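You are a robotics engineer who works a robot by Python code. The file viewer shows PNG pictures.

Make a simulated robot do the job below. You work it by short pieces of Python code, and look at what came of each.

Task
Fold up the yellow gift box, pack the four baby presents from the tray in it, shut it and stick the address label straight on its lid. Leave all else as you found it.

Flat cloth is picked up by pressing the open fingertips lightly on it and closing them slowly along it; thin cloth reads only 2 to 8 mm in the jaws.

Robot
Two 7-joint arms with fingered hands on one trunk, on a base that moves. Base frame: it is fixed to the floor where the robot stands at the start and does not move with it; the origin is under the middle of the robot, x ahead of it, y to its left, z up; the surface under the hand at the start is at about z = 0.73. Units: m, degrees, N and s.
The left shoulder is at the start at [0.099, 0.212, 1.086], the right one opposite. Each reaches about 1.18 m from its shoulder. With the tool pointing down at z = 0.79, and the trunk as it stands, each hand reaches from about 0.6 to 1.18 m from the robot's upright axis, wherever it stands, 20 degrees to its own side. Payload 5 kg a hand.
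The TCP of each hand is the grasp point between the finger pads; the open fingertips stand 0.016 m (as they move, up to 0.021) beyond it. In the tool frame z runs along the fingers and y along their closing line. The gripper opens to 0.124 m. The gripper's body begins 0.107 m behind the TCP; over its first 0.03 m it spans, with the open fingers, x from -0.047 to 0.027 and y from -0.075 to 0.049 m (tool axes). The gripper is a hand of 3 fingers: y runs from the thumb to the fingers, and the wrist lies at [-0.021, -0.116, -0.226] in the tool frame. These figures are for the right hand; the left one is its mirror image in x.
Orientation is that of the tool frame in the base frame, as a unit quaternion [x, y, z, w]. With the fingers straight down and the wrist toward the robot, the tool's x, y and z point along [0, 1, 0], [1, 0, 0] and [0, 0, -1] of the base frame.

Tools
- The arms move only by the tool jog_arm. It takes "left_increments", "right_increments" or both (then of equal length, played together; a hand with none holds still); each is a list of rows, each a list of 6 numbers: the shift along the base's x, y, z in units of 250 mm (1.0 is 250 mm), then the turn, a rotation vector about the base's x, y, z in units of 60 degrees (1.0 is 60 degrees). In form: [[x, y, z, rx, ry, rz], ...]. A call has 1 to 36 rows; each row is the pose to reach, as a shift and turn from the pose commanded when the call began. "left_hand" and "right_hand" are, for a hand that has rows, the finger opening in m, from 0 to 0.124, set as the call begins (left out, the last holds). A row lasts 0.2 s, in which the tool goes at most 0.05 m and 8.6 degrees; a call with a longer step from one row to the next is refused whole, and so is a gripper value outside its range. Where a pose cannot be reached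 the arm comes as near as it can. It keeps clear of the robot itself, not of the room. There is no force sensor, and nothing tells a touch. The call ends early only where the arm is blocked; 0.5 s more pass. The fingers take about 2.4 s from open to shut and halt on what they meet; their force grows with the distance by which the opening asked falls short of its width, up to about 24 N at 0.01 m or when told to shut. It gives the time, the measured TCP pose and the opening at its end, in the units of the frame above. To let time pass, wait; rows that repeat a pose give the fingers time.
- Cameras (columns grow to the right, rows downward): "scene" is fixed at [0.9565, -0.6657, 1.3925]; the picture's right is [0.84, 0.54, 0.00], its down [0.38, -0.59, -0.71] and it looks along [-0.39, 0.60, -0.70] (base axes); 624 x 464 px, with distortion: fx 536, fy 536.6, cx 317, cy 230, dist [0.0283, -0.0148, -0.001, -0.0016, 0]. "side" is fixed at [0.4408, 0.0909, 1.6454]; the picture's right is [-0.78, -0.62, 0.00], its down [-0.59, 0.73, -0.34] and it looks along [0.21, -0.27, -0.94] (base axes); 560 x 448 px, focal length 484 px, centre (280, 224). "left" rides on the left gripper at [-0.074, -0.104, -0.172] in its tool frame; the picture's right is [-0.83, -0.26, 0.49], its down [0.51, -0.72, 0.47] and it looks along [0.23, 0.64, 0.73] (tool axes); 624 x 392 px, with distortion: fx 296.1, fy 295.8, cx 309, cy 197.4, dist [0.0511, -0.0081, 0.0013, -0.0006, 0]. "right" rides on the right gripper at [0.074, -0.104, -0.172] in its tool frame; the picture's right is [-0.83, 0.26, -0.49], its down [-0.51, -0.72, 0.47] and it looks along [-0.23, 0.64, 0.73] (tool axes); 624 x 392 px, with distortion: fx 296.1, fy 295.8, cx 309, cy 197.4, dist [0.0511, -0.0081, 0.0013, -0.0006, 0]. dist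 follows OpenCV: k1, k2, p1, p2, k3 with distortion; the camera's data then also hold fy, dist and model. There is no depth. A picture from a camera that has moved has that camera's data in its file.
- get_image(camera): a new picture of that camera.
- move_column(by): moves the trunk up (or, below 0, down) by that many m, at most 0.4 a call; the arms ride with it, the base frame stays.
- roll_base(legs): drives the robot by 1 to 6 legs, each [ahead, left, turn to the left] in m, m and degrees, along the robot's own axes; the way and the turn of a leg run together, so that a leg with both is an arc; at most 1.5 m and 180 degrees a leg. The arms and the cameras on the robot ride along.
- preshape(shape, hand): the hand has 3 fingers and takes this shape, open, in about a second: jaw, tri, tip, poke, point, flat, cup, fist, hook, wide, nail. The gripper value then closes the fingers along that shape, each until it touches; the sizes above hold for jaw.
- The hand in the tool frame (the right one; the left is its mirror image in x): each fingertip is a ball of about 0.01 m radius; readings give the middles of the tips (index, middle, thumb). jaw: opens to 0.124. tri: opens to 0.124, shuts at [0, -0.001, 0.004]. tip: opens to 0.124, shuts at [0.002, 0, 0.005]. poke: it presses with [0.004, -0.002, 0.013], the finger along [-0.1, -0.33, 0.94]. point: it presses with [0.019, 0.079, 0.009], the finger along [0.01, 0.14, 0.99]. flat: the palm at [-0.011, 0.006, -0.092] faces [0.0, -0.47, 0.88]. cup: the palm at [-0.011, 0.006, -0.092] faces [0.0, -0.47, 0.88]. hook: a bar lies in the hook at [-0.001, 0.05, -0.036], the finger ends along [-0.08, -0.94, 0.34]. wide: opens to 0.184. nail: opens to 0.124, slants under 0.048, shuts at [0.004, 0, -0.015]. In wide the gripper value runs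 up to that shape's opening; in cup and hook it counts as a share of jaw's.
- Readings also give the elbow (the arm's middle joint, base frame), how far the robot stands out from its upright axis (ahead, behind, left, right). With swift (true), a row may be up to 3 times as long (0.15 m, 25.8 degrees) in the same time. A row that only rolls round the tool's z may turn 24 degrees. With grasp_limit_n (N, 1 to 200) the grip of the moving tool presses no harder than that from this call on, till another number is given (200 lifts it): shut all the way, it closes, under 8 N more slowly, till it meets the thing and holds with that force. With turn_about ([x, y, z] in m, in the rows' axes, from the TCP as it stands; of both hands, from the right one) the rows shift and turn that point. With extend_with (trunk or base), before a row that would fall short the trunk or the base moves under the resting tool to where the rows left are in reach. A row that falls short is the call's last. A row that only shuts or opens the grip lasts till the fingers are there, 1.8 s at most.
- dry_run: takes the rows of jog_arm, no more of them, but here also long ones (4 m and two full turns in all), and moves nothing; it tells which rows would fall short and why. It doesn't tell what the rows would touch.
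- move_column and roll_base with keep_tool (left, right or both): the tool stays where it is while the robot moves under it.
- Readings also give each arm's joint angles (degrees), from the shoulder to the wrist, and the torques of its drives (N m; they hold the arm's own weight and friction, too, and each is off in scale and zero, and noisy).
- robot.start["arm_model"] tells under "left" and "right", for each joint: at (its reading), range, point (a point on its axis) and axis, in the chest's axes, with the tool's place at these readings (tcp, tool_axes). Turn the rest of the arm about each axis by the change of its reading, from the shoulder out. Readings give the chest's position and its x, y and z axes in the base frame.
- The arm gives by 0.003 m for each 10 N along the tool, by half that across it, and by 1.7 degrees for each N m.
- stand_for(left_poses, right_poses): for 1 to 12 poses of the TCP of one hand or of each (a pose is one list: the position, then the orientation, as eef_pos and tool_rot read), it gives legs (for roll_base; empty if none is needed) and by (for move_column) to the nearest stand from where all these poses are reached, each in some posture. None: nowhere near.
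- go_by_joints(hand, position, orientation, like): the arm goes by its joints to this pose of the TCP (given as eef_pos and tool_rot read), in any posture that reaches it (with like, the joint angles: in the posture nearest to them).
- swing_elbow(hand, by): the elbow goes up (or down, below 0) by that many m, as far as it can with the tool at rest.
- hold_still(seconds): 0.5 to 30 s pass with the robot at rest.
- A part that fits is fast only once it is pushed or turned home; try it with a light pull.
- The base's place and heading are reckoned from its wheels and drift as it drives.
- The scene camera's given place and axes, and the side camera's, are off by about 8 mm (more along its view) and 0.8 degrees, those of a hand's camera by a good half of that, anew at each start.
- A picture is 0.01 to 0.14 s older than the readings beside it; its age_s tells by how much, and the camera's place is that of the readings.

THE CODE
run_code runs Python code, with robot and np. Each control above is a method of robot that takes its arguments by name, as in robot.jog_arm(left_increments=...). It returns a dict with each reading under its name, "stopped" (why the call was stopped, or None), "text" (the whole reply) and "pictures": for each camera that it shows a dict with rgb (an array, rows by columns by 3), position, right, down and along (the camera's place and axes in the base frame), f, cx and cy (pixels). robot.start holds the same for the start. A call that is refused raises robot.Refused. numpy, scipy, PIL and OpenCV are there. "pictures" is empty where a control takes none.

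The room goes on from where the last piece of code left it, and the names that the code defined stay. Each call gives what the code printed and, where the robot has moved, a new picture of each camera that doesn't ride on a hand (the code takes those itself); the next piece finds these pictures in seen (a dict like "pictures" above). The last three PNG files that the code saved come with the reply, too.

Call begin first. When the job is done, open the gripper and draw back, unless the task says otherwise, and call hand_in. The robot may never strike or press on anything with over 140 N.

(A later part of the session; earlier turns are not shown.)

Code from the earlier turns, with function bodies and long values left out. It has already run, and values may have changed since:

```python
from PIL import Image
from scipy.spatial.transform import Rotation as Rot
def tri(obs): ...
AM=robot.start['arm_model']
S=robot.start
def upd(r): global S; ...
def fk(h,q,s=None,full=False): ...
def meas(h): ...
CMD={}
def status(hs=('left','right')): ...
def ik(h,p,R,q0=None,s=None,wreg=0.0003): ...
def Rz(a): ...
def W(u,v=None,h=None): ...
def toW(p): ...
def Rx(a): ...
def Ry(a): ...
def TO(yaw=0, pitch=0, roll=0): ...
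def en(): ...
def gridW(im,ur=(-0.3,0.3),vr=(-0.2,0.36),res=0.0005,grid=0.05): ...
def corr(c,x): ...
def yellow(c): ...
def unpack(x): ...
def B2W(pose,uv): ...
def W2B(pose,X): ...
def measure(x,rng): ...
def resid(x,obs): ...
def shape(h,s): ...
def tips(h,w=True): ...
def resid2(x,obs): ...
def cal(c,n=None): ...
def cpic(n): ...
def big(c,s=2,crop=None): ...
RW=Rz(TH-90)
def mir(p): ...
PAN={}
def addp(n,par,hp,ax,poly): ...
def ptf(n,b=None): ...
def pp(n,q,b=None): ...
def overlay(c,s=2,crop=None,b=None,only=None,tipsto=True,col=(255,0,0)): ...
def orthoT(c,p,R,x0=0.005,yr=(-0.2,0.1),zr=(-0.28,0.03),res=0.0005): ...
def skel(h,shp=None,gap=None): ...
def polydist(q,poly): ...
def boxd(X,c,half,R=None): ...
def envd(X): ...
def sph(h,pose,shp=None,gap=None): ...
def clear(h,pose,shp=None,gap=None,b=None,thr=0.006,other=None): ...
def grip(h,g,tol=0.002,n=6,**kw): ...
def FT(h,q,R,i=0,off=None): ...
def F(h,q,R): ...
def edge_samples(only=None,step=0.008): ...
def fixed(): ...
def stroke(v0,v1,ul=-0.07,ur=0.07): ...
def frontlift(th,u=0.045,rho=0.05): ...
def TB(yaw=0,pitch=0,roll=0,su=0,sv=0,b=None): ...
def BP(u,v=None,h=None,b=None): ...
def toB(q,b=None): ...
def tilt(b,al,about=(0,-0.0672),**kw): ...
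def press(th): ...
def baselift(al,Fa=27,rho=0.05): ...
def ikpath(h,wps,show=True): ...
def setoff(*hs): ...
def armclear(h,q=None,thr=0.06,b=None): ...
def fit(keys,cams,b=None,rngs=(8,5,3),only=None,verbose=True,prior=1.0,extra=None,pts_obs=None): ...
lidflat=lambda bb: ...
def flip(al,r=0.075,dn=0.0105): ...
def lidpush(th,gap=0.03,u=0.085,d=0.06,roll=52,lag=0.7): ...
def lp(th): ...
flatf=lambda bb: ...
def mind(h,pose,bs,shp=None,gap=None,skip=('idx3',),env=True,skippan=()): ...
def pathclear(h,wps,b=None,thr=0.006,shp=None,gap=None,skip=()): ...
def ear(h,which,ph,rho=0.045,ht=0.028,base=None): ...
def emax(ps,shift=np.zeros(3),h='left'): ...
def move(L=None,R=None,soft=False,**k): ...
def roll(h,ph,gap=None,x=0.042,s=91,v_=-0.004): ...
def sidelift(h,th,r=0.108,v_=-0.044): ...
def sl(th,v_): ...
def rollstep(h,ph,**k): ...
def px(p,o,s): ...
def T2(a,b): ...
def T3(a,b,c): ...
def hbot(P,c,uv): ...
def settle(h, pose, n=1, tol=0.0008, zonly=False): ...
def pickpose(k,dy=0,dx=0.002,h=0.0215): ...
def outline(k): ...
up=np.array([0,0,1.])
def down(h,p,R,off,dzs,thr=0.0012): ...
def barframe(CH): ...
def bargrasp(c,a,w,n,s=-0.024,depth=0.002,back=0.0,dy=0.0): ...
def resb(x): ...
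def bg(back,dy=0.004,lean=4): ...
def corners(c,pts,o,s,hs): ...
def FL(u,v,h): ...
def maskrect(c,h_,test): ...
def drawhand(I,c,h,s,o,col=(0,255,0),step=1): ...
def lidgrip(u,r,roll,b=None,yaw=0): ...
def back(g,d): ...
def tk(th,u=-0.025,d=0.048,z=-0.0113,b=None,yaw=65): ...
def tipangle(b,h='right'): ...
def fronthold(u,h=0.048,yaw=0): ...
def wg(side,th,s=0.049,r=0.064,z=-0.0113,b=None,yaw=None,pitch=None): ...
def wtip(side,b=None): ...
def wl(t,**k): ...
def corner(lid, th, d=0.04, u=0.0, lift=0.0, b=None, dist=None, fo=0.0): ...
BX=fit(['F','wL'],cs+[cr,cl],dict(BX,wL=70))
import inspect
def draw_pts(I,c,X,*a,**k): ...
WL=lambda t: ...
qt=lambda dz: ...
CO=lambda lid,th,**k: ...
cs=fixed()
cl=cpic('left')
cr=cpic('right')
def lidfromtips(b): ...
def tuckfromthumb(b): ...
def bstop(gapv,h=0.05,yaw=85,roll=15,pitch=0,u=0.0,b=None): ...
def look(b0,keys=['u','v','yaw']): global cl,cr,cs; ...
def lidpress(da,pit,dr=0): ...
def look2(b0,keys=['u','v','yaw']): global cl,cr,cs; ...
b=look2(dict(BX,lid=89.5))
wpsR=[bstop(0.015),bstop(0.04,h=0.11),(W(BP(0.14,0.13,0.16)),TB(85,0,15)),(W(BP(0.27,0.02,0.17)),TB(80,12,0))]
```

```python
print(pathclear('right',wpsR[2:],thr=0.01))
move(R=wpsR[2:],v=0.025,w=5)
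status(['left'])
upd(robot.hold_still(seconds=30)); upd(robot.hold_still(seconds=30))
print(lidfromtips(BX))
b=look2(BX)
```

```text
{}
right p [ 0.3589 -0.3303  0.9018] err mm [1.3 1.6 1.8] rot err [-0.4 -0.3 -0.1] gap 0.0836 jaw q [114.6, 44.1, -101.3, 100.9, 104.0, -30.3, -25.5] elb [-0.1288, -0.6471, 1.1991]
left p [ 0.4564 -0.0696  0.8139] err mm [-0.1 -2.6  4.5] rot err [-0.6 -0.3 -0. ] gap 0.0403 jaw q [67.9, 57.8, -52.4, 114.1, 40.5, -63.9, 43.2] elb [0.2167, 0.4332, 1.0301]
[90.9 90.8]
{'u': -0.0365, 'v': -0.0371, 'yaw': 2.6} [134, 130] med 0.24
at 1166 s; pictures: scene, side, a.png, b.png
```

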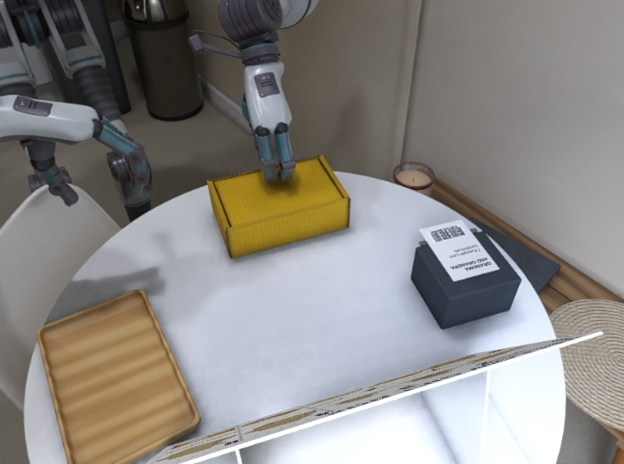

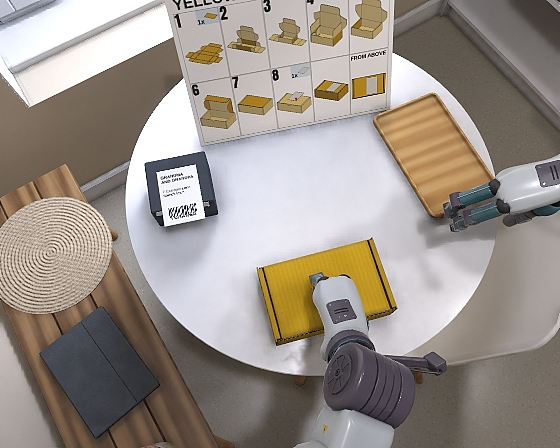

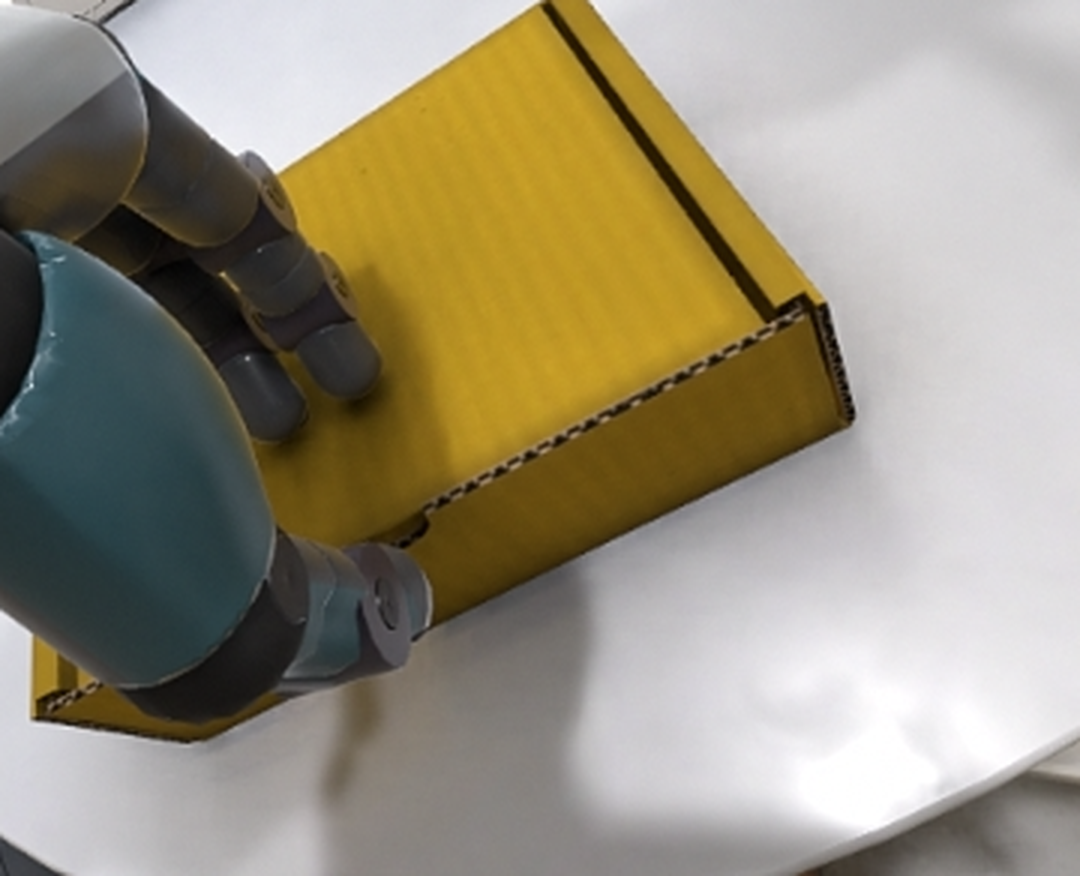

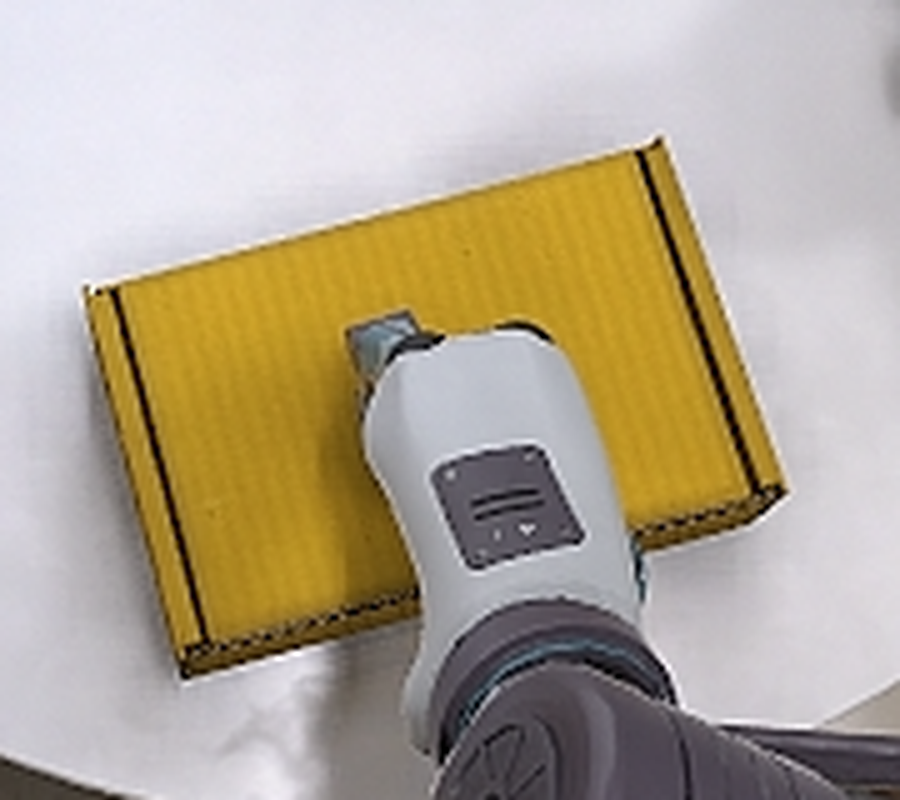

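```python
BX.update(b)
cs_pressed=cs
move(L=[(CMD['left'][0]+up*0.016,CMD['left'][1])],v=0.003)
upd(robot.hold_still(seconds=5))
b=look2(BX)
Image.fromarray(np.hstack([np.array(big(cs_pressed[0],5,(195,135,365,270))),np.array(big(cs[0],5,(195,135,365,270)))])).save('c.png')
```

```text
left p [ 0.4573 -0.0693  0.8284] err mm [ 0.8 -2.3  3. ] rot err [-0.3 -0.   0. ] gap 0.0408 jaw q [68.8, 58.0, -51.9, 114.8, 41.7, -65.4, 42.8] elb [0.2181, 0.431, 1.0332]
{'u': -0.0365, 'v': -0.0371, 'yaw': 2.7} [135, 130] med 0.25
at 1172 s; pictures: scene, side, a.png, b.png, c.png
```

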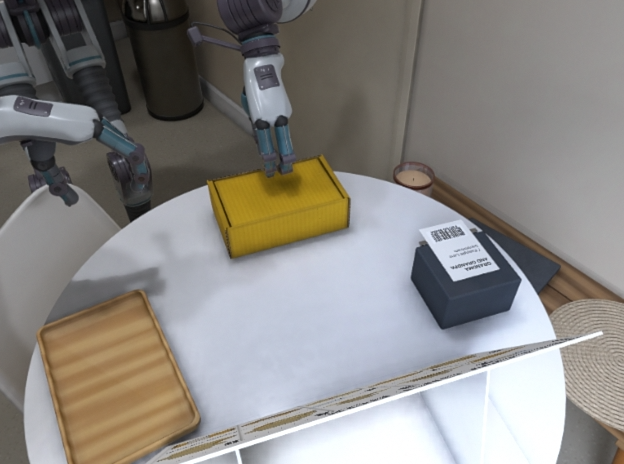

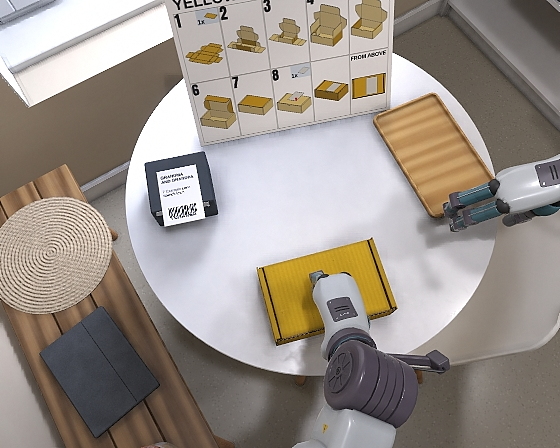

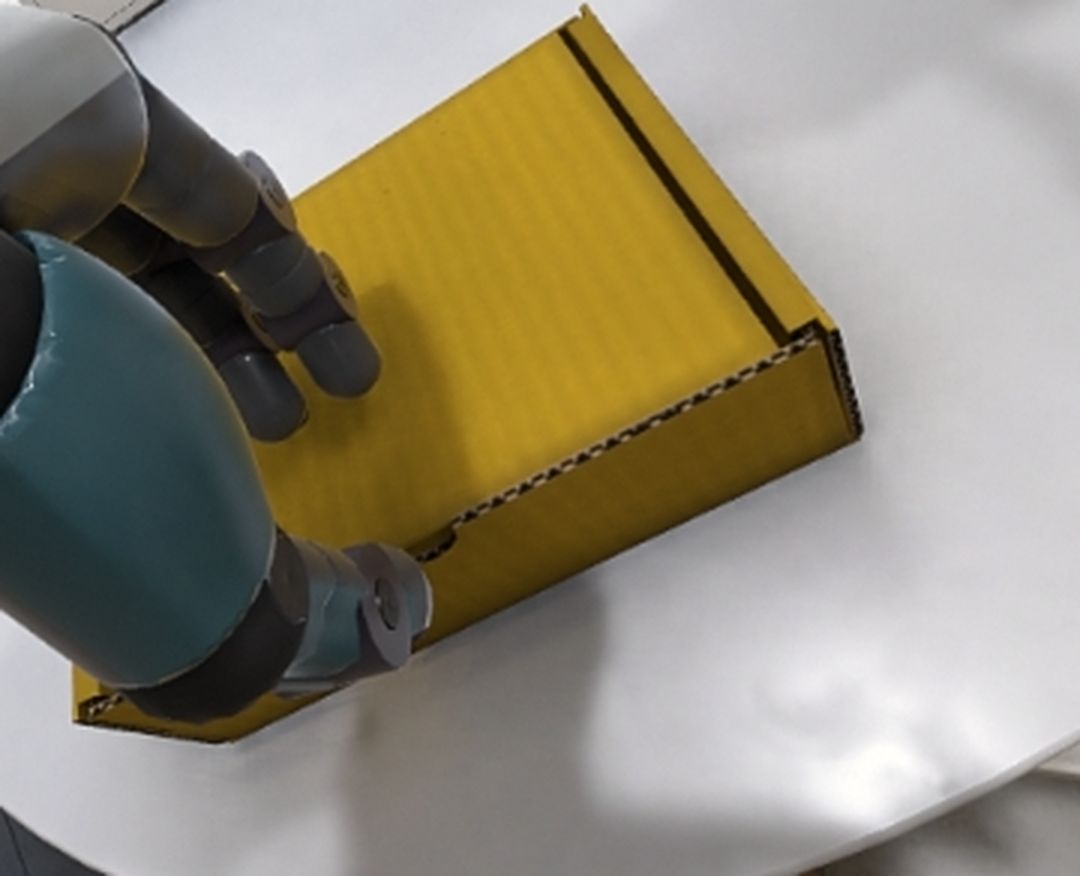

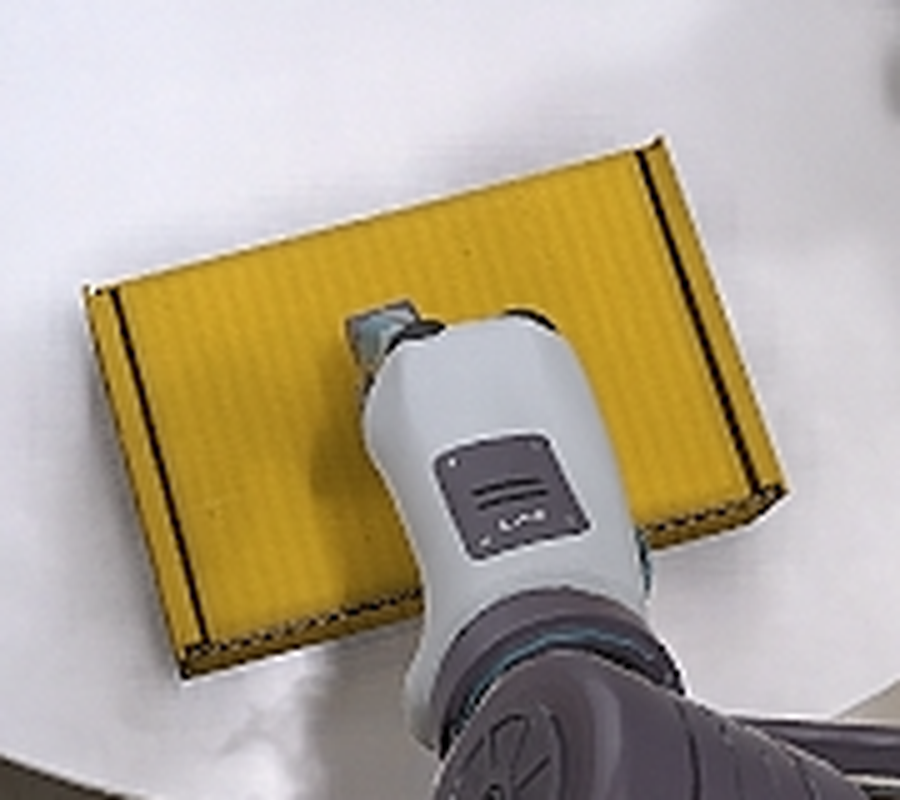

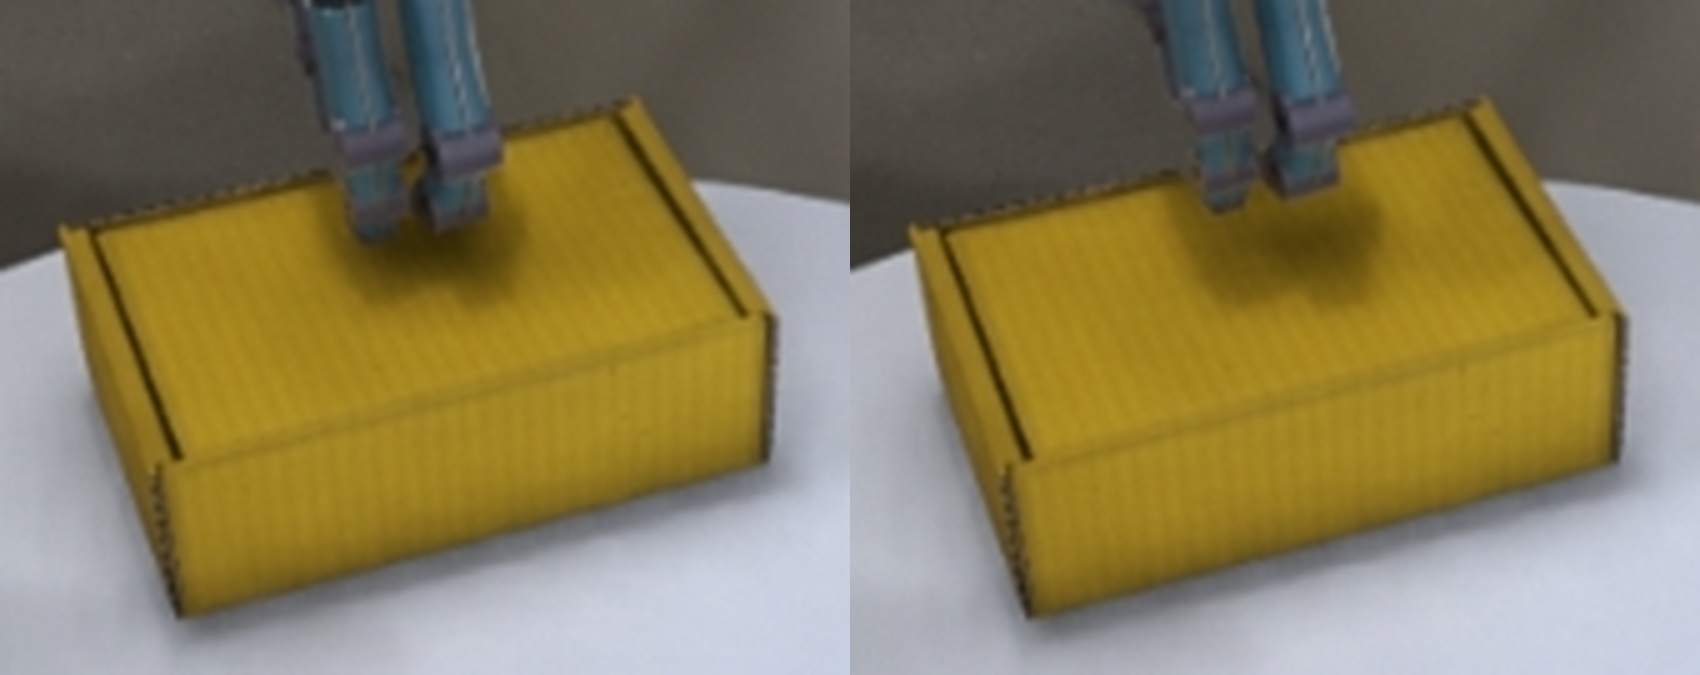

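```python
BX['lid']=90.5; BX['tuck']=90
move(L=[(CMD['left'][0]+up*0.08,CMD['left'][1])],v=0.02)
wps=[(W(-0.25,0.02,0.20),TO(0,10,0)),(W(-0.33,0.09,0.17),TO(0,20,0))]
print(pathclear('left',wps,thr=0.02)); ikpath('left',wps); print([emax(p)[0] for p in wps])
```

```text
left p [ 0.4553 -0.0698  0.9066] err mm [-1.2 -2.8  1.2] rot err [-0.2  0.   0. ] gap 0.0408 jaw q [74.6, 59.2, -49.6, 117.9, 48.0, -72.1, 42.1] elb [0.2327, 0.4323, 1.0663]
{}
   [ 78.  61. -45.  89.  64. -51.  10.] 0.0 0.0 [-0.3  -0.57  0.35] {}
   [ 78.  54. -42.  70.  72. -38. -10.] 0.0 0.0 [-0.27 -0.53  0.32] {}
[0.508, 0.477]
at 1174 s; pictures: scene, side
```

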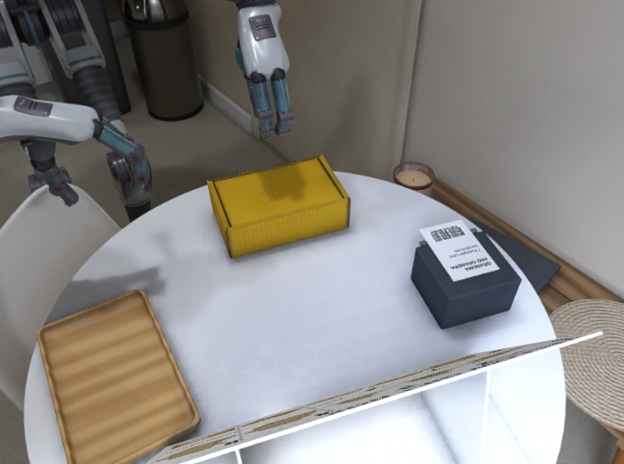

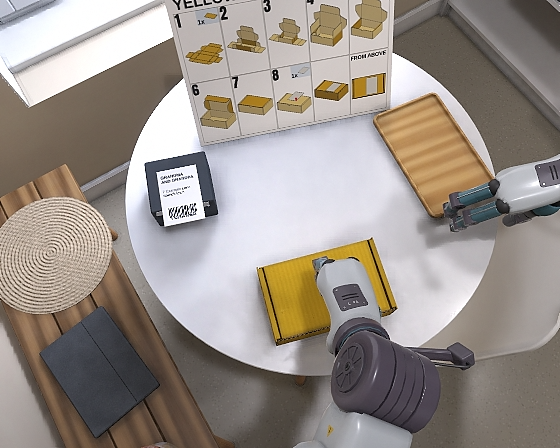

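```python
move(L=wps,v=0.03)
v1=cpic('left')
p=(W(-0.36,0.12,0.13),TO(0,40,0))
print(pathclear('left',[p],thr=0.02),emax(p)); ikpath('left',[p])
move(L=[p],v=0.02,w=5)
v2=cpic('left'); cs=fixed()
big(v1,2).save('a.png'); big(v2,2).save('b.png')
Image.fromarray(np.hstack([np.array(big(cs[0],6,(400,200,540,340))),np.array(big(cs[1],6,(120,120,260,260)))])).save('c.png')
```

```text
left p [0.7785 0.048  0.9038] err mm [-0.5 -4.2  3.8] rot err [-0.   0.1 -0.2] gap 0.0408 jaw q [78.5, 53.7, -42.9, 70.4, 72.1, -37.9, -9.0] elb [0.2593, 0.3906, 1.0555]
{} (0.461, 0.829, 0.923)
   [ 65.  43. -20.  61.  94. -24. -50.] 0.0 0.0 [-0.22 -0.53  0.23] {}
left p [0.8219 0.0542 0.8622] err mm [ 0.8 -3.1  2.2] rot err [-0.1 -0.1 -0.1] gap 0.0407 jaw q [66.9, 45.7, -27.3, 60.7, 101.7, -20.3, -52.1] elb [0.229, 0.3564, 0.9813]
at 1179 s; pictures: scene, side, a.png, b.png, c.png
```

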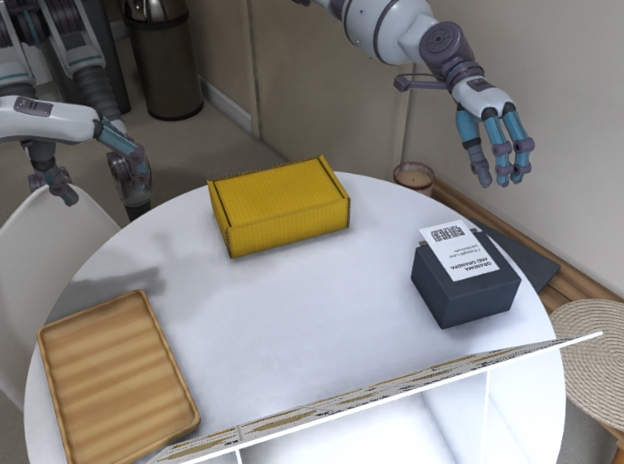

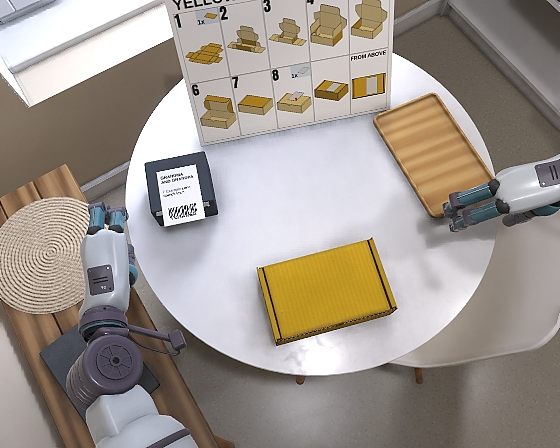

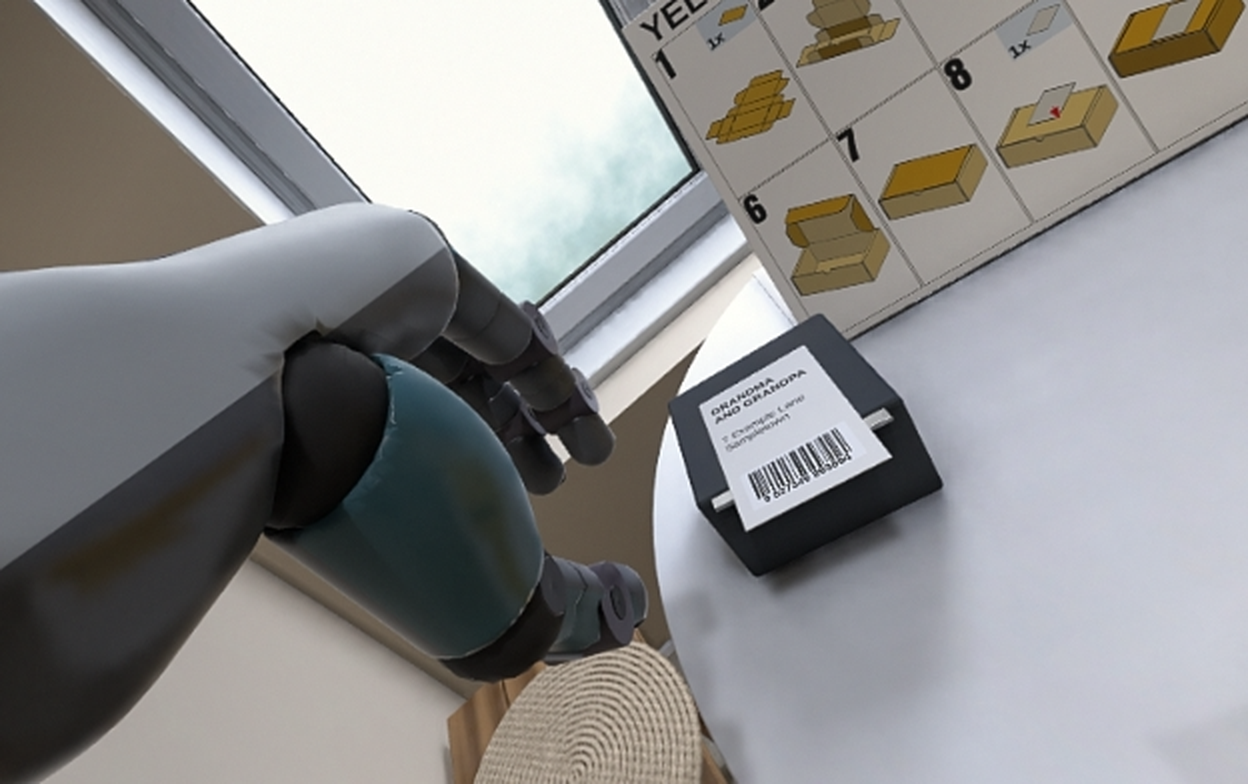

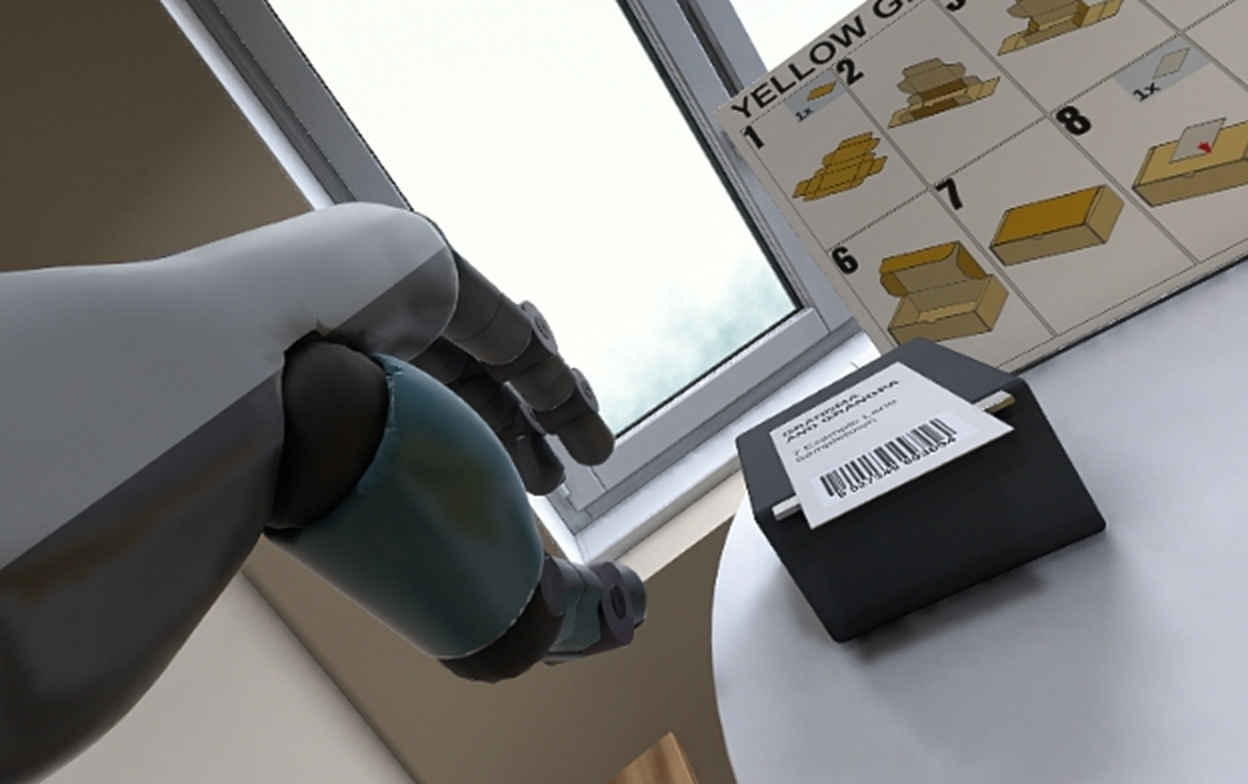

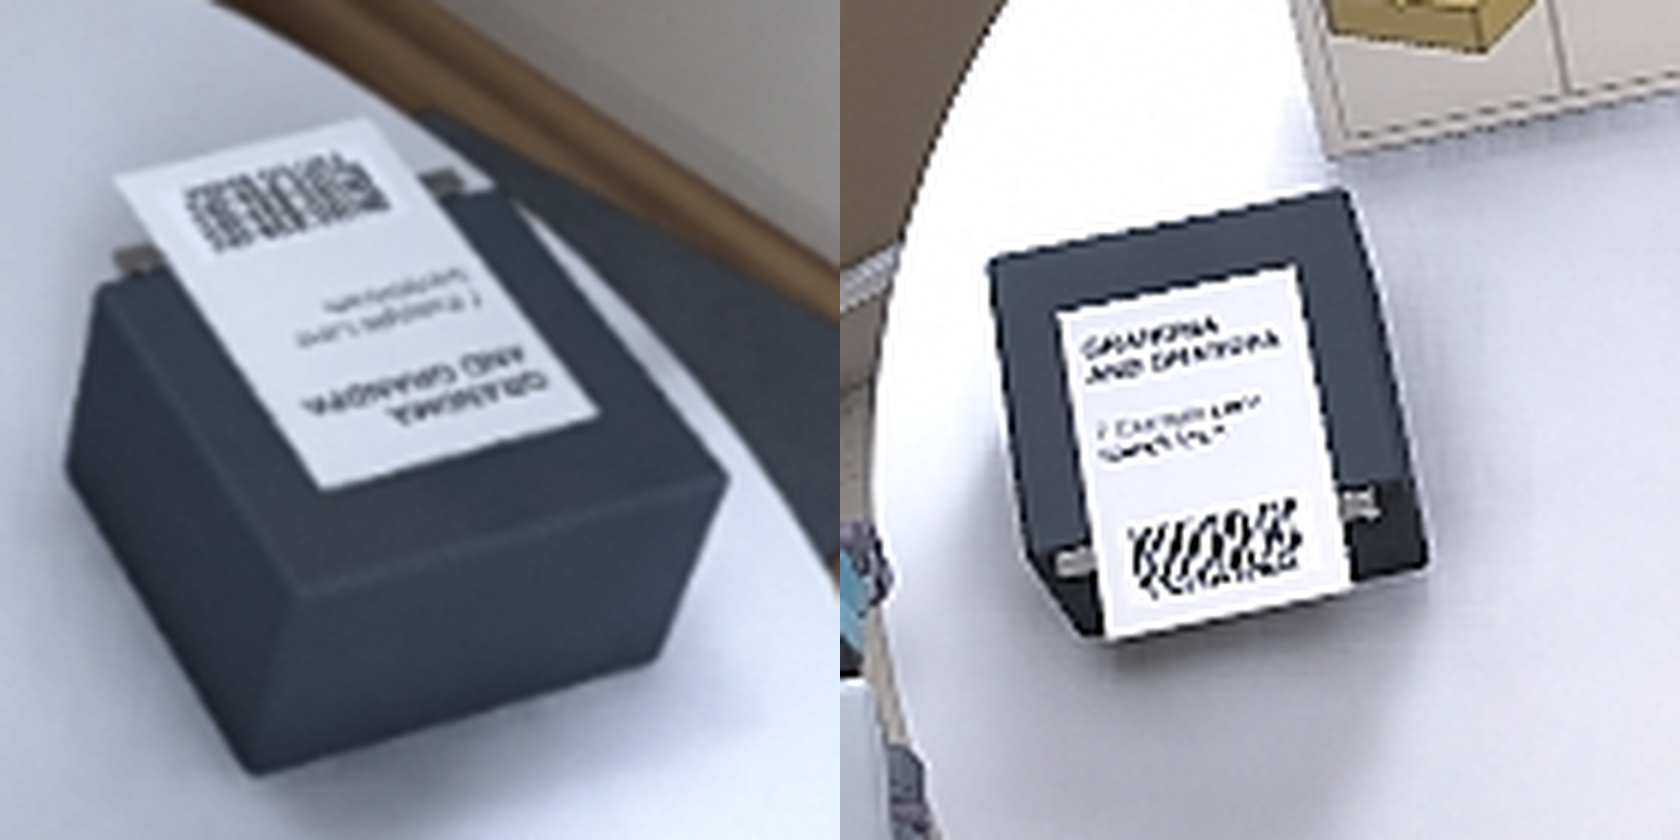

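```python
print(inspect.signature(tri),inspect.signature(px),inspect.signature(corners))
obs={'FL':[(699,404),(770,422),(600,412),(1057,315)],'FR':[(805,346),(894,362),(322,492),(1296,266)],
     'NR':[(891,456),(1014,428),(112,178),(1352,580)],'NL':[(746,529),(811,528),(363,115),(1108,638)],
     'barR':[(890,418),(1013,401),(114,250),(1379,511)],'barL':[(716,510),(776,518),(476,165),(1060,577)],
     'pFL':[(668,406),(736,440),(727,482),(986,262)],'pFR':[(821,313),(921,337),(298,592),(1350,188)],
     'pNR':[(903,400),(1024,377),(94,292),(1410,474)]}
def P4(o): return [px(o[0],(0,0),2),px(o[1],(0,0),2),px(o[2],(400,200),6),px((o[3][0]-840,o[3][1]),(120,120),6)]
cams4=[v1,v2,cs[0],cs[1]]
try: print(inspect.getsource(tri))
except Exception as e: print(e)
LB={}
for k,o in obs.items():
    X,e=tri(cams4,P4(o)); LB[k]=toW(X); print(k,LB[k].round(4),np.round(e,1))
```

```text
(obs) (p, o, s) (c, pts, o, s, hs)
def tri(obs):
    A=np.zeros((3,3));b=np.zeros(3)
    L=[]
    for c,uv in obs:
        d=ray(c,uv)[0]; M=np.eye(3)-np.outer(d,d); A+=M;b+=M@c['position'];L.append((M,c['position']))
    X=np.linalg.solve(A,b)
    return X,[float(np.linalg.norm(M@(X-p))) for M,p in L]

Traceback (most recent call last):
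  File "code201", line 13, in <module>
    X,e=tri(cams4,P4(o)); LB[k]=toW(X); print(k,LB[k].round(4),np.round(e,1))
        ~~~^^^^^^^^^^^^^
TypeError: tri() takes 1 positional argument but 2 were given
at 1179 s; pictures: none, as the robot has not moved
```

```python
LB={}
for k,o in obs.items():
    X,e=tri(list(zip(cams4,P4(o)))); LB[k]=toW(X); print(k,LB[k].round(4),np.round(np.array(e)*1000,1))
for a,c in [('FL','FR'),('NL','NR'),('NL','FL'),('NR','FR')]:
    d=LB[c]-LB[a]; print(a,c,round(np.linalg.norm(d),4),round(np.degrees(np.arctan2(d[1],d[0])),1))
```

```text
FL [-0.2968  0.2532  0.0805] [1.3 3.9 2.4 4.6]
FR [-0.222   0.2539  0.0775] [1.7 0.5 1.1 1.7]
NR [-0.2214  0.1402  0.0782] [1.4 1.7 0.6 1.6]
NL [-0.2972  0.139   0.0781] [2.5 1.3 0.3 2.6]
barR [-0.2105  0.1631  0.0761] [2.  1.9 1.3 0.9]
barL [-0.3111  0.1645  0.0757] [3.3 3.1 5.9 2.3]
pFL [-0.3192  0.2794  0.0736] [1.2 1.9 0.7 2.8]
pFR [-0.2008  0.2789  0.0759] [1.7 2.  2.3 1.1]
pNR [-0.1995  0.1738  0.0753] [0.7 0.8 1.5 0.8]
FL FR 0.0749 0.6
NL NR 0.0758 0.9
NL FL 0.1142 89.8
NR FR 0.1137 90.3
at 1179 s; pictures: none, as the robot has not moved
```

```python
rng=np.random.default_rng(0)
def sols(h,p,R,n=24):
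    rg=np.array(AM[h]['range']);out=[]
    for i in range(n):
        q0=np.array(S[h+'_joint angles'],float) if i==0 else np.r_[np.array(S[h+'_joint angles'][:4])+rng.normal(0,30,4),rng.uniform(rg[4:,0],rg[4:,1])]
        q,e,a=ik(h,p,R,q0)
        if e<0.002 and a<1:
            mg=np.minimum(q-rg[:,0],rg[:,1]-q).min()
            out.append((round(mg),np.round(q).tolist(),toW(fk(h,q,full=True)[2][3]).round(2).tolist(),armclear(h,q,thr=0.02)))
    return sorted(out,key=lambda x:-x[0])
pk=np.array([-0.259,0.150,0.078]); pl=BP(0.02,-0.047,0.095)
for name,flip in (('thumb below',0),('thumb above',180)):
  for al in ((26,15) if flip==0 else (0,12)):
    for yaw in (0,-30):
        R=TO(yaw,90-al)*Rz(flip)
        for nm,q in (('pick',pk),('place',pl)):
            s_=sols('left',W(q),R,12)
            print(name,al,yaw,nm,clear('left',(W(q),R),gap=0.01,thr=0.004),len(s_))
            for x in s_[:2]: print('      ',x)
```

```text
thumb below 26 0 pick {'printer': ('mid3', 1.5)} 12
       (54, [73.0, 45.0, -63.0, 56.0, 62.0, 34.0, 6.0], [-0.22, -0.5, 0.25], {})
       (54, [71.0, 45.0, -60.0, 56.0, 59.0, 33.0, 7.0], [-0.22, -0.51, 0.25], {})
thumb below 26 0 place {'F': ('thb3', -2.3), 'lid': ('thb3', -1.9), 'tuck': ('thb3', -1.3)} 7
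       (32, [21.0, 38.0, -19.0, 112.0, 89.0, 19.0, -58.0], [-0.14, -0.77, 0.12], {})
       (32, [18.0, 20.0, -2.0, 112.0, -39.0, 3.0, 59.0], [-0.01, -0.78, 0.05], {})
thumb below 26 -30 pick {'printer': ('mid3', -2.3)} 0
thumb below 26 -30 place {'F': ('thb3', -2.5), 'lid': ('thb3', -2.0), 'tuck': ('thb3', -1.8)} 11
       (45, [26.0, 38.0, -9.0, 99.0, -31.0, 30.0, 71.0], [-0.15, -0.73, 0.12], {})
       (45, [34.0, 53.0, -29.0, 99.0, 12.0, 28.0, 37.0], [-0.23, -0.71, 0.2], {})
thumb below 15 0 pick {'table': ('wrist', -33.3)} 12
       (44, [72.0, 40.0, -62.0, 46.0, 57.0, 49.0, 10.0], [-0.19, -0.48, 0.23], {'table': -0.015})
       (44, [60.0, 26.0, -13.0, 46.0, -2.0, 40.0, 33.0], [-0.11, -0.49, 0.15], {'table': -0.015})
thumb below 15 0 place {'F': ('thb3', -6.7), 'lid': ('thb3', -5.6), 'tuck': ('thb3', -5.6)} 8
       (38, [28.0, 45.0, -34.0, 106.0, 73.0, 40.0, -38.0], [-0.19, -0.73, 0.15], {})
       (38, [70.0, 59.0, -92.0, 106.0, 96.0, 70.0, -41.0], [-0.28, -0.6, 0.29], {})
thumb below 15 -30 pick {'table': ('cam', -0.8), 'printer': ('mid3', 0.2)} 0
thumb below 15 -30 place {'F': ('thb3', -6.3), 'lid': ('thb3', -5.9), 'tuck': ('thb3', -5.9)} 10
       (51, [29.0, 41.0, -18.0, 93.0, -1.0, 39.0, 43.0], [-0.16, -0.72, 0.13], {})
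       (51, [41.0, 54.0, -43.0, 93.0, 33.0, 44.0, 19.0], [-0.24, -0.69, 0.21], {})
thumb above 0 0 pick {} 12
       (41, [88.0, 52.0, -79.0, 71.0, -123.0, 20.0, 23.0], [-0.26, -0.49, 0.34], {})
       (40, [91.0, 52.0, -85.0, 71.0, -124.0, 18.0, 27.0], [-0.26, -0.49, 0.36], {})
thumb above 0 0 place {'F': ('mid2', -10.1), 'lid': ('idx2', -9.3), 'tuck': ('mid2', -9.1)} 10
       (21, [57.0, 60.0, -59.0, 123.0, 8.0, -51.0, -116.0], [-0.28, -0.64, 0.28], {})
       (21, [55.0, 59.0, -56.0, 123.0, 8.0, -51.0, -118.0], [-0.28, -0.64, 0.27], {})
thumb above 0 -30 pick {'printer': ('idx3', 1.7)} 12
       (47, [80.0, 44.0, -53.0, 49.0, 113.0, -46.0, 113.0], [-0.23, -0.47, 0.29], {})
       (47, [75.0, 40.0, -37.0, 49.0, -81.0, 52.0, -65.0], [-0.21, -0.47, 0.26], {})
thumb above 0 -30 place {'F': ('mid2', -10.7), 'lid': ('idx2', -10.1), 'tuck': ('idx2', -10.5)} 12
       (30, [31.0, 7.0, 16.0, 114.0, 48.0, -83.0, 134.0], [0.06, -0.66, 0.03], {})
       (30, [45.0, 63.0, -41.0, 114.0, -119.0, 30.0, -4.0], [-0.29, -0.69, 0.28], {})
thumb above 12 0 pick {} 10
       (52, [90.0, 50.0, -75.0, 69.0, -112.0, 36.0, 12.0], [-0.26, -0.48, 0.35], {})
       (41, [75.0, 44.0, -47.0, 69.0, -123.0, 47.0, 3.0], [-0.22, -0.49, 0.27], {})
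thumb above 12 0 place {'F': ('mid2', -10.5), 'lid': ('mid2', -8.5), 'tuck': ('mid2', -8.5)} 12
       (21, [68.0, 61.0, -65.0, 123.0, 26.0, -59.0, -123.0], [-0.29, -0.61, 0.31], {})
       (21, [100.0, 62.0, -104.0, 123.0, 24.0, -52.0, -105.0], [-0.31, -0.55, 0.41], {})
thumb above 12 -30 pick {} 11
       (49, [94.0, 47.0, -79.0, 51.0, -64.0, 46.0, -57.0], [-0.24, -0.45, 0.36], {})
       (48, [86.0, 44.0, -60.0, 50.0, -79.0, 52.0, -54.0], [-0.23, -0.45, 0.32], {})
thumb above 12 -30 place {'F': ('mid3', -6.1), 'lid': ('idx2', -7.4), 'tuck': ('idx2', -7.4)} 12
       (28, [33.0, 32.0, -4.0, 116.0, -128.0, 76.0, -22.0], [-0.12, -0.68, 0.1], {})
       (28, [34.0, 37.0, -8.0, 116.0, -126.0, 72.0, -18.0], [-0.15, -0.68, 0.12], {})
at 1179 s; pictures: none, as the robot has not moved
```

```python
def TU(yaw=0,al=0,roll=0,b=None):
    # palm up: thumb above, fingers below; al = tool z pitched down from level; roll about the heading
    return RW*Rz(yaw)*Rx(-al)*Ry(roll)*RW.inv()*TO(0,90)*Rz(180)
print(RW.inv().apply(TU(0,10).apply(np.eye(3))).round(2))
R0=TO(0,36); pr=W(-0.27,0.06,0.17)
ax=np.array([-0.021,0.116,0.226]);ax/=np.linalg.norm(ax)
for sg in (1,-1):
    wps=[(pr,R0*Rot.from_rotvec(ax*np.radians(sg*a))) for a in (0,45,90,135)]+[(pr,TU(0,0))]
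    print(sg,pathclear('left',wps,thr=0.02),[emax(p)[0] for p in wps]); ikpath('left',wps)
print(skel('left',None,0.003))
```

```text
[[ 1.    0.    0.  ]
 [ 0.   -0.17 -0.98]
 [-0.    0.98 -0.17]]
1 {} [0.513, 0.513, 0.513, 0.513, 0.51]
   [ 52.  44. -11.  87.  58. -32. -11.] 0.0 0.0 [-0.22 -0.59  0.2 ] {}
   [ 55.  51. -21.  87.  77. -26. -64.] 0.0 0.0 [-0.25 -0.61  0.24] {}
   [  57.   53.  -25.   87.   86.  -32. -114.] 0.0 0.0 [-0.26 -0.61  0.25] {}
   [  59.   56.  -30.   87.   84.  -37. -154.] 0.0 0.0 [-0.27 -0.61  0.27] {}
   [  62.   58.  -38.   91.   53.  -39. -166.] 0.0 0.0 [-0.28 -0.61  0.29] {}
-1 {} [0.513, 0.513, 0.513, 0.513, 0.51]
   [ 52.  44. -11.  87.  58. -32. -11.] 0.0 0.0 [-0.22 -0.59  0.2 ] {}
   [ 51.  33.   3.  87.  44. -47.  29.] 0.0 0.0 [-0.15 -0.56  0.15] {}
   [ 53.  22.  14.  87.  36. -62.  64.] 0.0 0.0 [-0.09 -0.52  0.12] {}
   [ 56.  13.  24.  87.  32. -76.  98.] 0.0 0.0 [-0.03 -0.48  0.11] {}
   [ 61.  -0.  35.  91.  19. -81. 135.] 0.0 0.0 [ 0.07 -0.43  0.11] {}
(['idx1', 'idx1', 'idx1', 'idx1', 'idx1', 'idx1', 'idx1', 'idx2', 'idx2', 'idx2', 'idx2', 'idx3', 'idx3', 'idx3', 'mid1', 'mid1', 'mid1', 'mid1', 'mid1', 'mid1', 'mid1', 'mid1', 'mid2', 'mid2', 'mid2', 'mid2', 'mid2', 'mid3', 'mid3', 'mid3', 'thb1', 'thb1', 'thb1', 'thb1', 'thb1', 'thb1', 'thb1', 'thb2', 'thb2', 'thb2', 'thb2', 'thb2', 'thb2', 'thb3', 'thb3', 'thb3', 'thb3', 'palm', 'palm', 'palm', 'palm', 'palm', 'palm', 'palm', 'palm', 'palm', 'palm', 'palm', 'palm', 'palm', 'palm', 'palm', 'palm', 'palm', 'palm', 'palm', 'palm', 'palm', 'palm', 'palm', 'palm', 'flange', 'flange', 'flange', 'flange', 'flange', 'wrist', 'wrist', 'cam', 'cam', 'cam', 'cam', 'cam', 'cam', 'cam', 'cam', 'cam', 'cam', 'cam', 'cam', 'cam'], array([[-0.01  ,  0.038 , -0.097 ,  0.012 ],
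       [-0.0098,  0.0371, -0.0878,  0.0119],
       [-0.0097,  0.0363, -0.0787,  0.0118],
       [-0.0095,  0.0354, -0.0695,  0.0118],
       [-0.0093,  0.0345, -0.0603,  0.0117],
       [-0.0092,  0.0337, -0.0512,  0.0116],
       [-0.009 ,  0.0328, -0.042 ,  0.0115],
       [-0.009 ,  0.0328, -0.042 ,  0.0115],
       [-0.009 ,  0.0285, -0.0327,  0.0112],
       [-0.009 ,  0.0241, -0.0233,  0.0108],
       [-0.009 ,  0.0198, -0.014 ,  0.0105],
       [-0.009 ,  0.0198, -0.014 ,  0.0105],
       [-0.0085,  0.0156, -0.0045,  0.0103],
       [-0.008 ,  0.0115,  0.005 ,  0.01  ],
       [ 0.018 ,  0.036 , -0.097 ,  0.012 ],
       [ 0.0179,  0.0376, -0.0889,  0.0119],
       [ 0.0177,  0.0393, -0.0807,  0.0119],
       [ 0.0176,  0.0409, -0.0726,  0.0118],
       [ 0.0174,  0.0425, -0.0644,  0.0117],
       [ 0.0173,  0.0441, -0.0563,  0.0116],
       [ 0.0171,  0.0458, -0.0481,  0.0116],
       [ 0.017 ,  0.0474, -0.04  ,  0.0115],
       [ 0.017 ,  0.0474, -0.04  ,  0.0115],
       [ 0.0168,  0.042 , -0.0333,  0.0112],
       [ 0.0165,  0.0365, -0.0265,  0.011 ],
       [ 0.0163,  0.0311, -0.0197,  0.0108],
       [ 0.016 ,  0.0257, -0.013 ,  0.0105],
       [ 0.016 ,  0.0257, -0.013 ,  0.0105],
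       [ 0.016 ,  0.0186, -0.004 ,  0.0103],
       [ 0.016 ,  0.0115,  0.005 ,  0.01  ],
       [-0.008 , -0.037 , -0.121 ,  0.02  ],
       [-0.0073, -0.0368, -0.1118,  0.0195],
       [-0.0067, -0.0367, -0.1027,  0.019 ],
       [-0.006 , -0.0365, -0.0935,  0.0185],
       [-0.0053, -0.0363, -0.0843,  0.018 ],
       [-0.0047, -0.0362, -0.0752,  0.0175],
       [-0.004 , -0.036 , -0.066 ,  0.017 ],
       [-0.004 , -0.036 , -0.066 ,  0.014 ],
       [-0.0034, -0.0333, -0.0572,  0.014 ],
       [-0.0028, -0.0306, -0.0484,  0.014 ],
       [-0.0022, -0.0278, -0.0396,  0.014 ],
       [-0.0016, -0.0251, -0.0308,  0.014 ],
       [-0.001 , -0.0224, -0.022 ,  0.014 ],
       [-0.001 , -0.0224, -0.022 ,  0.014 ],
       [-0.0007, -0.0191, -0.0133,  0.013 ],
       [-0.0003, -0.0158, -0.0047,  0.012 ],
       [-0.    , -0.0125,  0.004 ,  0.011 ],
       [-0.006 ,  0.028 , -0.102 ,  0.015 ],
       [-0.0056,  0.0205, -0.1062,  0.016 ],
       [-0.0053,  0.0129, -0.1104,  0.017 ],
       [-0.0049,  0.0054, -0.1145,  0.018 ],
       [-0.0045, -0.0022, -0.1187,  0.019 ],
       [-0.0042, -0.0097, -0.1229,  0.02  ],
       [-0.0038, -0.0173, -0.1271,  0.021 ],
       [-0.0035, -0.0248, -0.1313,  0.022 ],
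       [-0.0031, -0.0324, -0.1355,  0.023 ],
       [-0.0027, -0.0399, -0.1396,  0.024 ],
       [-0.0024, -0.0475, -0.1438,  0.025 ],
       [-0.002 , -0.055 , -0.148 ,  0.026 ],
       [ 0.018 ,  0.028 , -0.102 ,  0.015 ],
       [ 0.0184,  0.0205, -0.1062,  0.016 ],
       [ 0.0187,  0.0129, -0.1104,  0.017 ],
       [ 0.0191,  0.0054, -0.1145,  0.018 ],
       [ 0.0195, -0.0022, -0.1187,  0.019 ],
       [ 0.0198, -0.0097, -0.1229,  0.02  ],
       [ 0.0202, -0.0173, -0.1271,  0.021 ],
       [ 0.0205, -0.0248, -0.1313,  0.022 ],
       [ 0.0209, -0.0324, -0.1355,  0.023 ],
       [ 0.0213, -0.0399, -0.1396,  0.024 ],
       [ 0.0216, -0.0475, -0.1438,  0.025 ],
       [ 0.022 , -0.055 , -0.148 ,  0.026 ],
       [ 0.018 , -0.065 , -0.165 ,  0.036 ],
       [ 0.0185, -0.0713, -0.1725,  0.0382],
       [ 0.019 , -0.0775, -0.18  ,  0.0405],
       [ 0.0195, -0.0837, -0.1875,  0.0427],
       [ 0.02  , -0.09  , -0.195 ,  0.045 ],
       [ 0.021 , -0.116 , -0.226 ,  0.068 ],
       [ 0.021 , -0.116 , -0.225 ,  0.068 ],
       [-0.    , -0.075 , -0.17  ,  0.012 ],
       [-0.0078, -0.0785, -0.171 ,  0.012 ],
       [-0.0156, -0.082 , -0.172 ,  0.012 ],
       [-0.0234, -0.0855, -0.173 ,  0.012 ],
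       [-0.0312, -0.089 , -0.174 ,  0.012 ],
       [-0.039 , -0.0925, -0.175 ,  0.012 ],
       [-0.0468, -0.096 , -0.176 ,  0.012 ],
       [-0.0546, -0.0995, -0.177 ,  0.012 ],
       [-0.0624, -0.103 , -0.178 ,  0.012 ],
       [-0.0702, -0.1065, -0.179 ,  0.012 ],
       [-0.078 , -0.11  , -0.18  ,  0.012 ],
       [-0.078 , -0.11  , -0.18  ,  0.022 ],
       [-0.078 , -0.11  , -0.181 ,  0.022 ]]))
at 1179 s; pictures: none, as the robot has not moved
```

```python
wps=[(pr,R0*Rot.from_rotvec(ax*np.radians(a))) for a in (0,45,90,135)]+[(pr,TU(0,0))]
ok=move(L=wps,v=0.025,w=6,lg=0.03,soft=True)
print(S['left_fingertips'])
v3=cpic('left'); big(v3,2).save('a.png')
```

```text
left p [0.7173 0.0194 0.9018] err mm [-1.1 -4.   1.8] rot err [ 0.5 -0.  -0. ] gap 0.0278 jaw q [77.6, 64.2, -61.2, 91.8, 53.3, -31.7, -155.3] elb [0.2239, 0.456, 1.0888]
[[-0.0082, 0.0249, 0.0047], [0.0152, 0.0242, 0.0041], [0.0002, -0.0257, 0.0045]]
at 1188 s; pictures: scene, side, a.png
```

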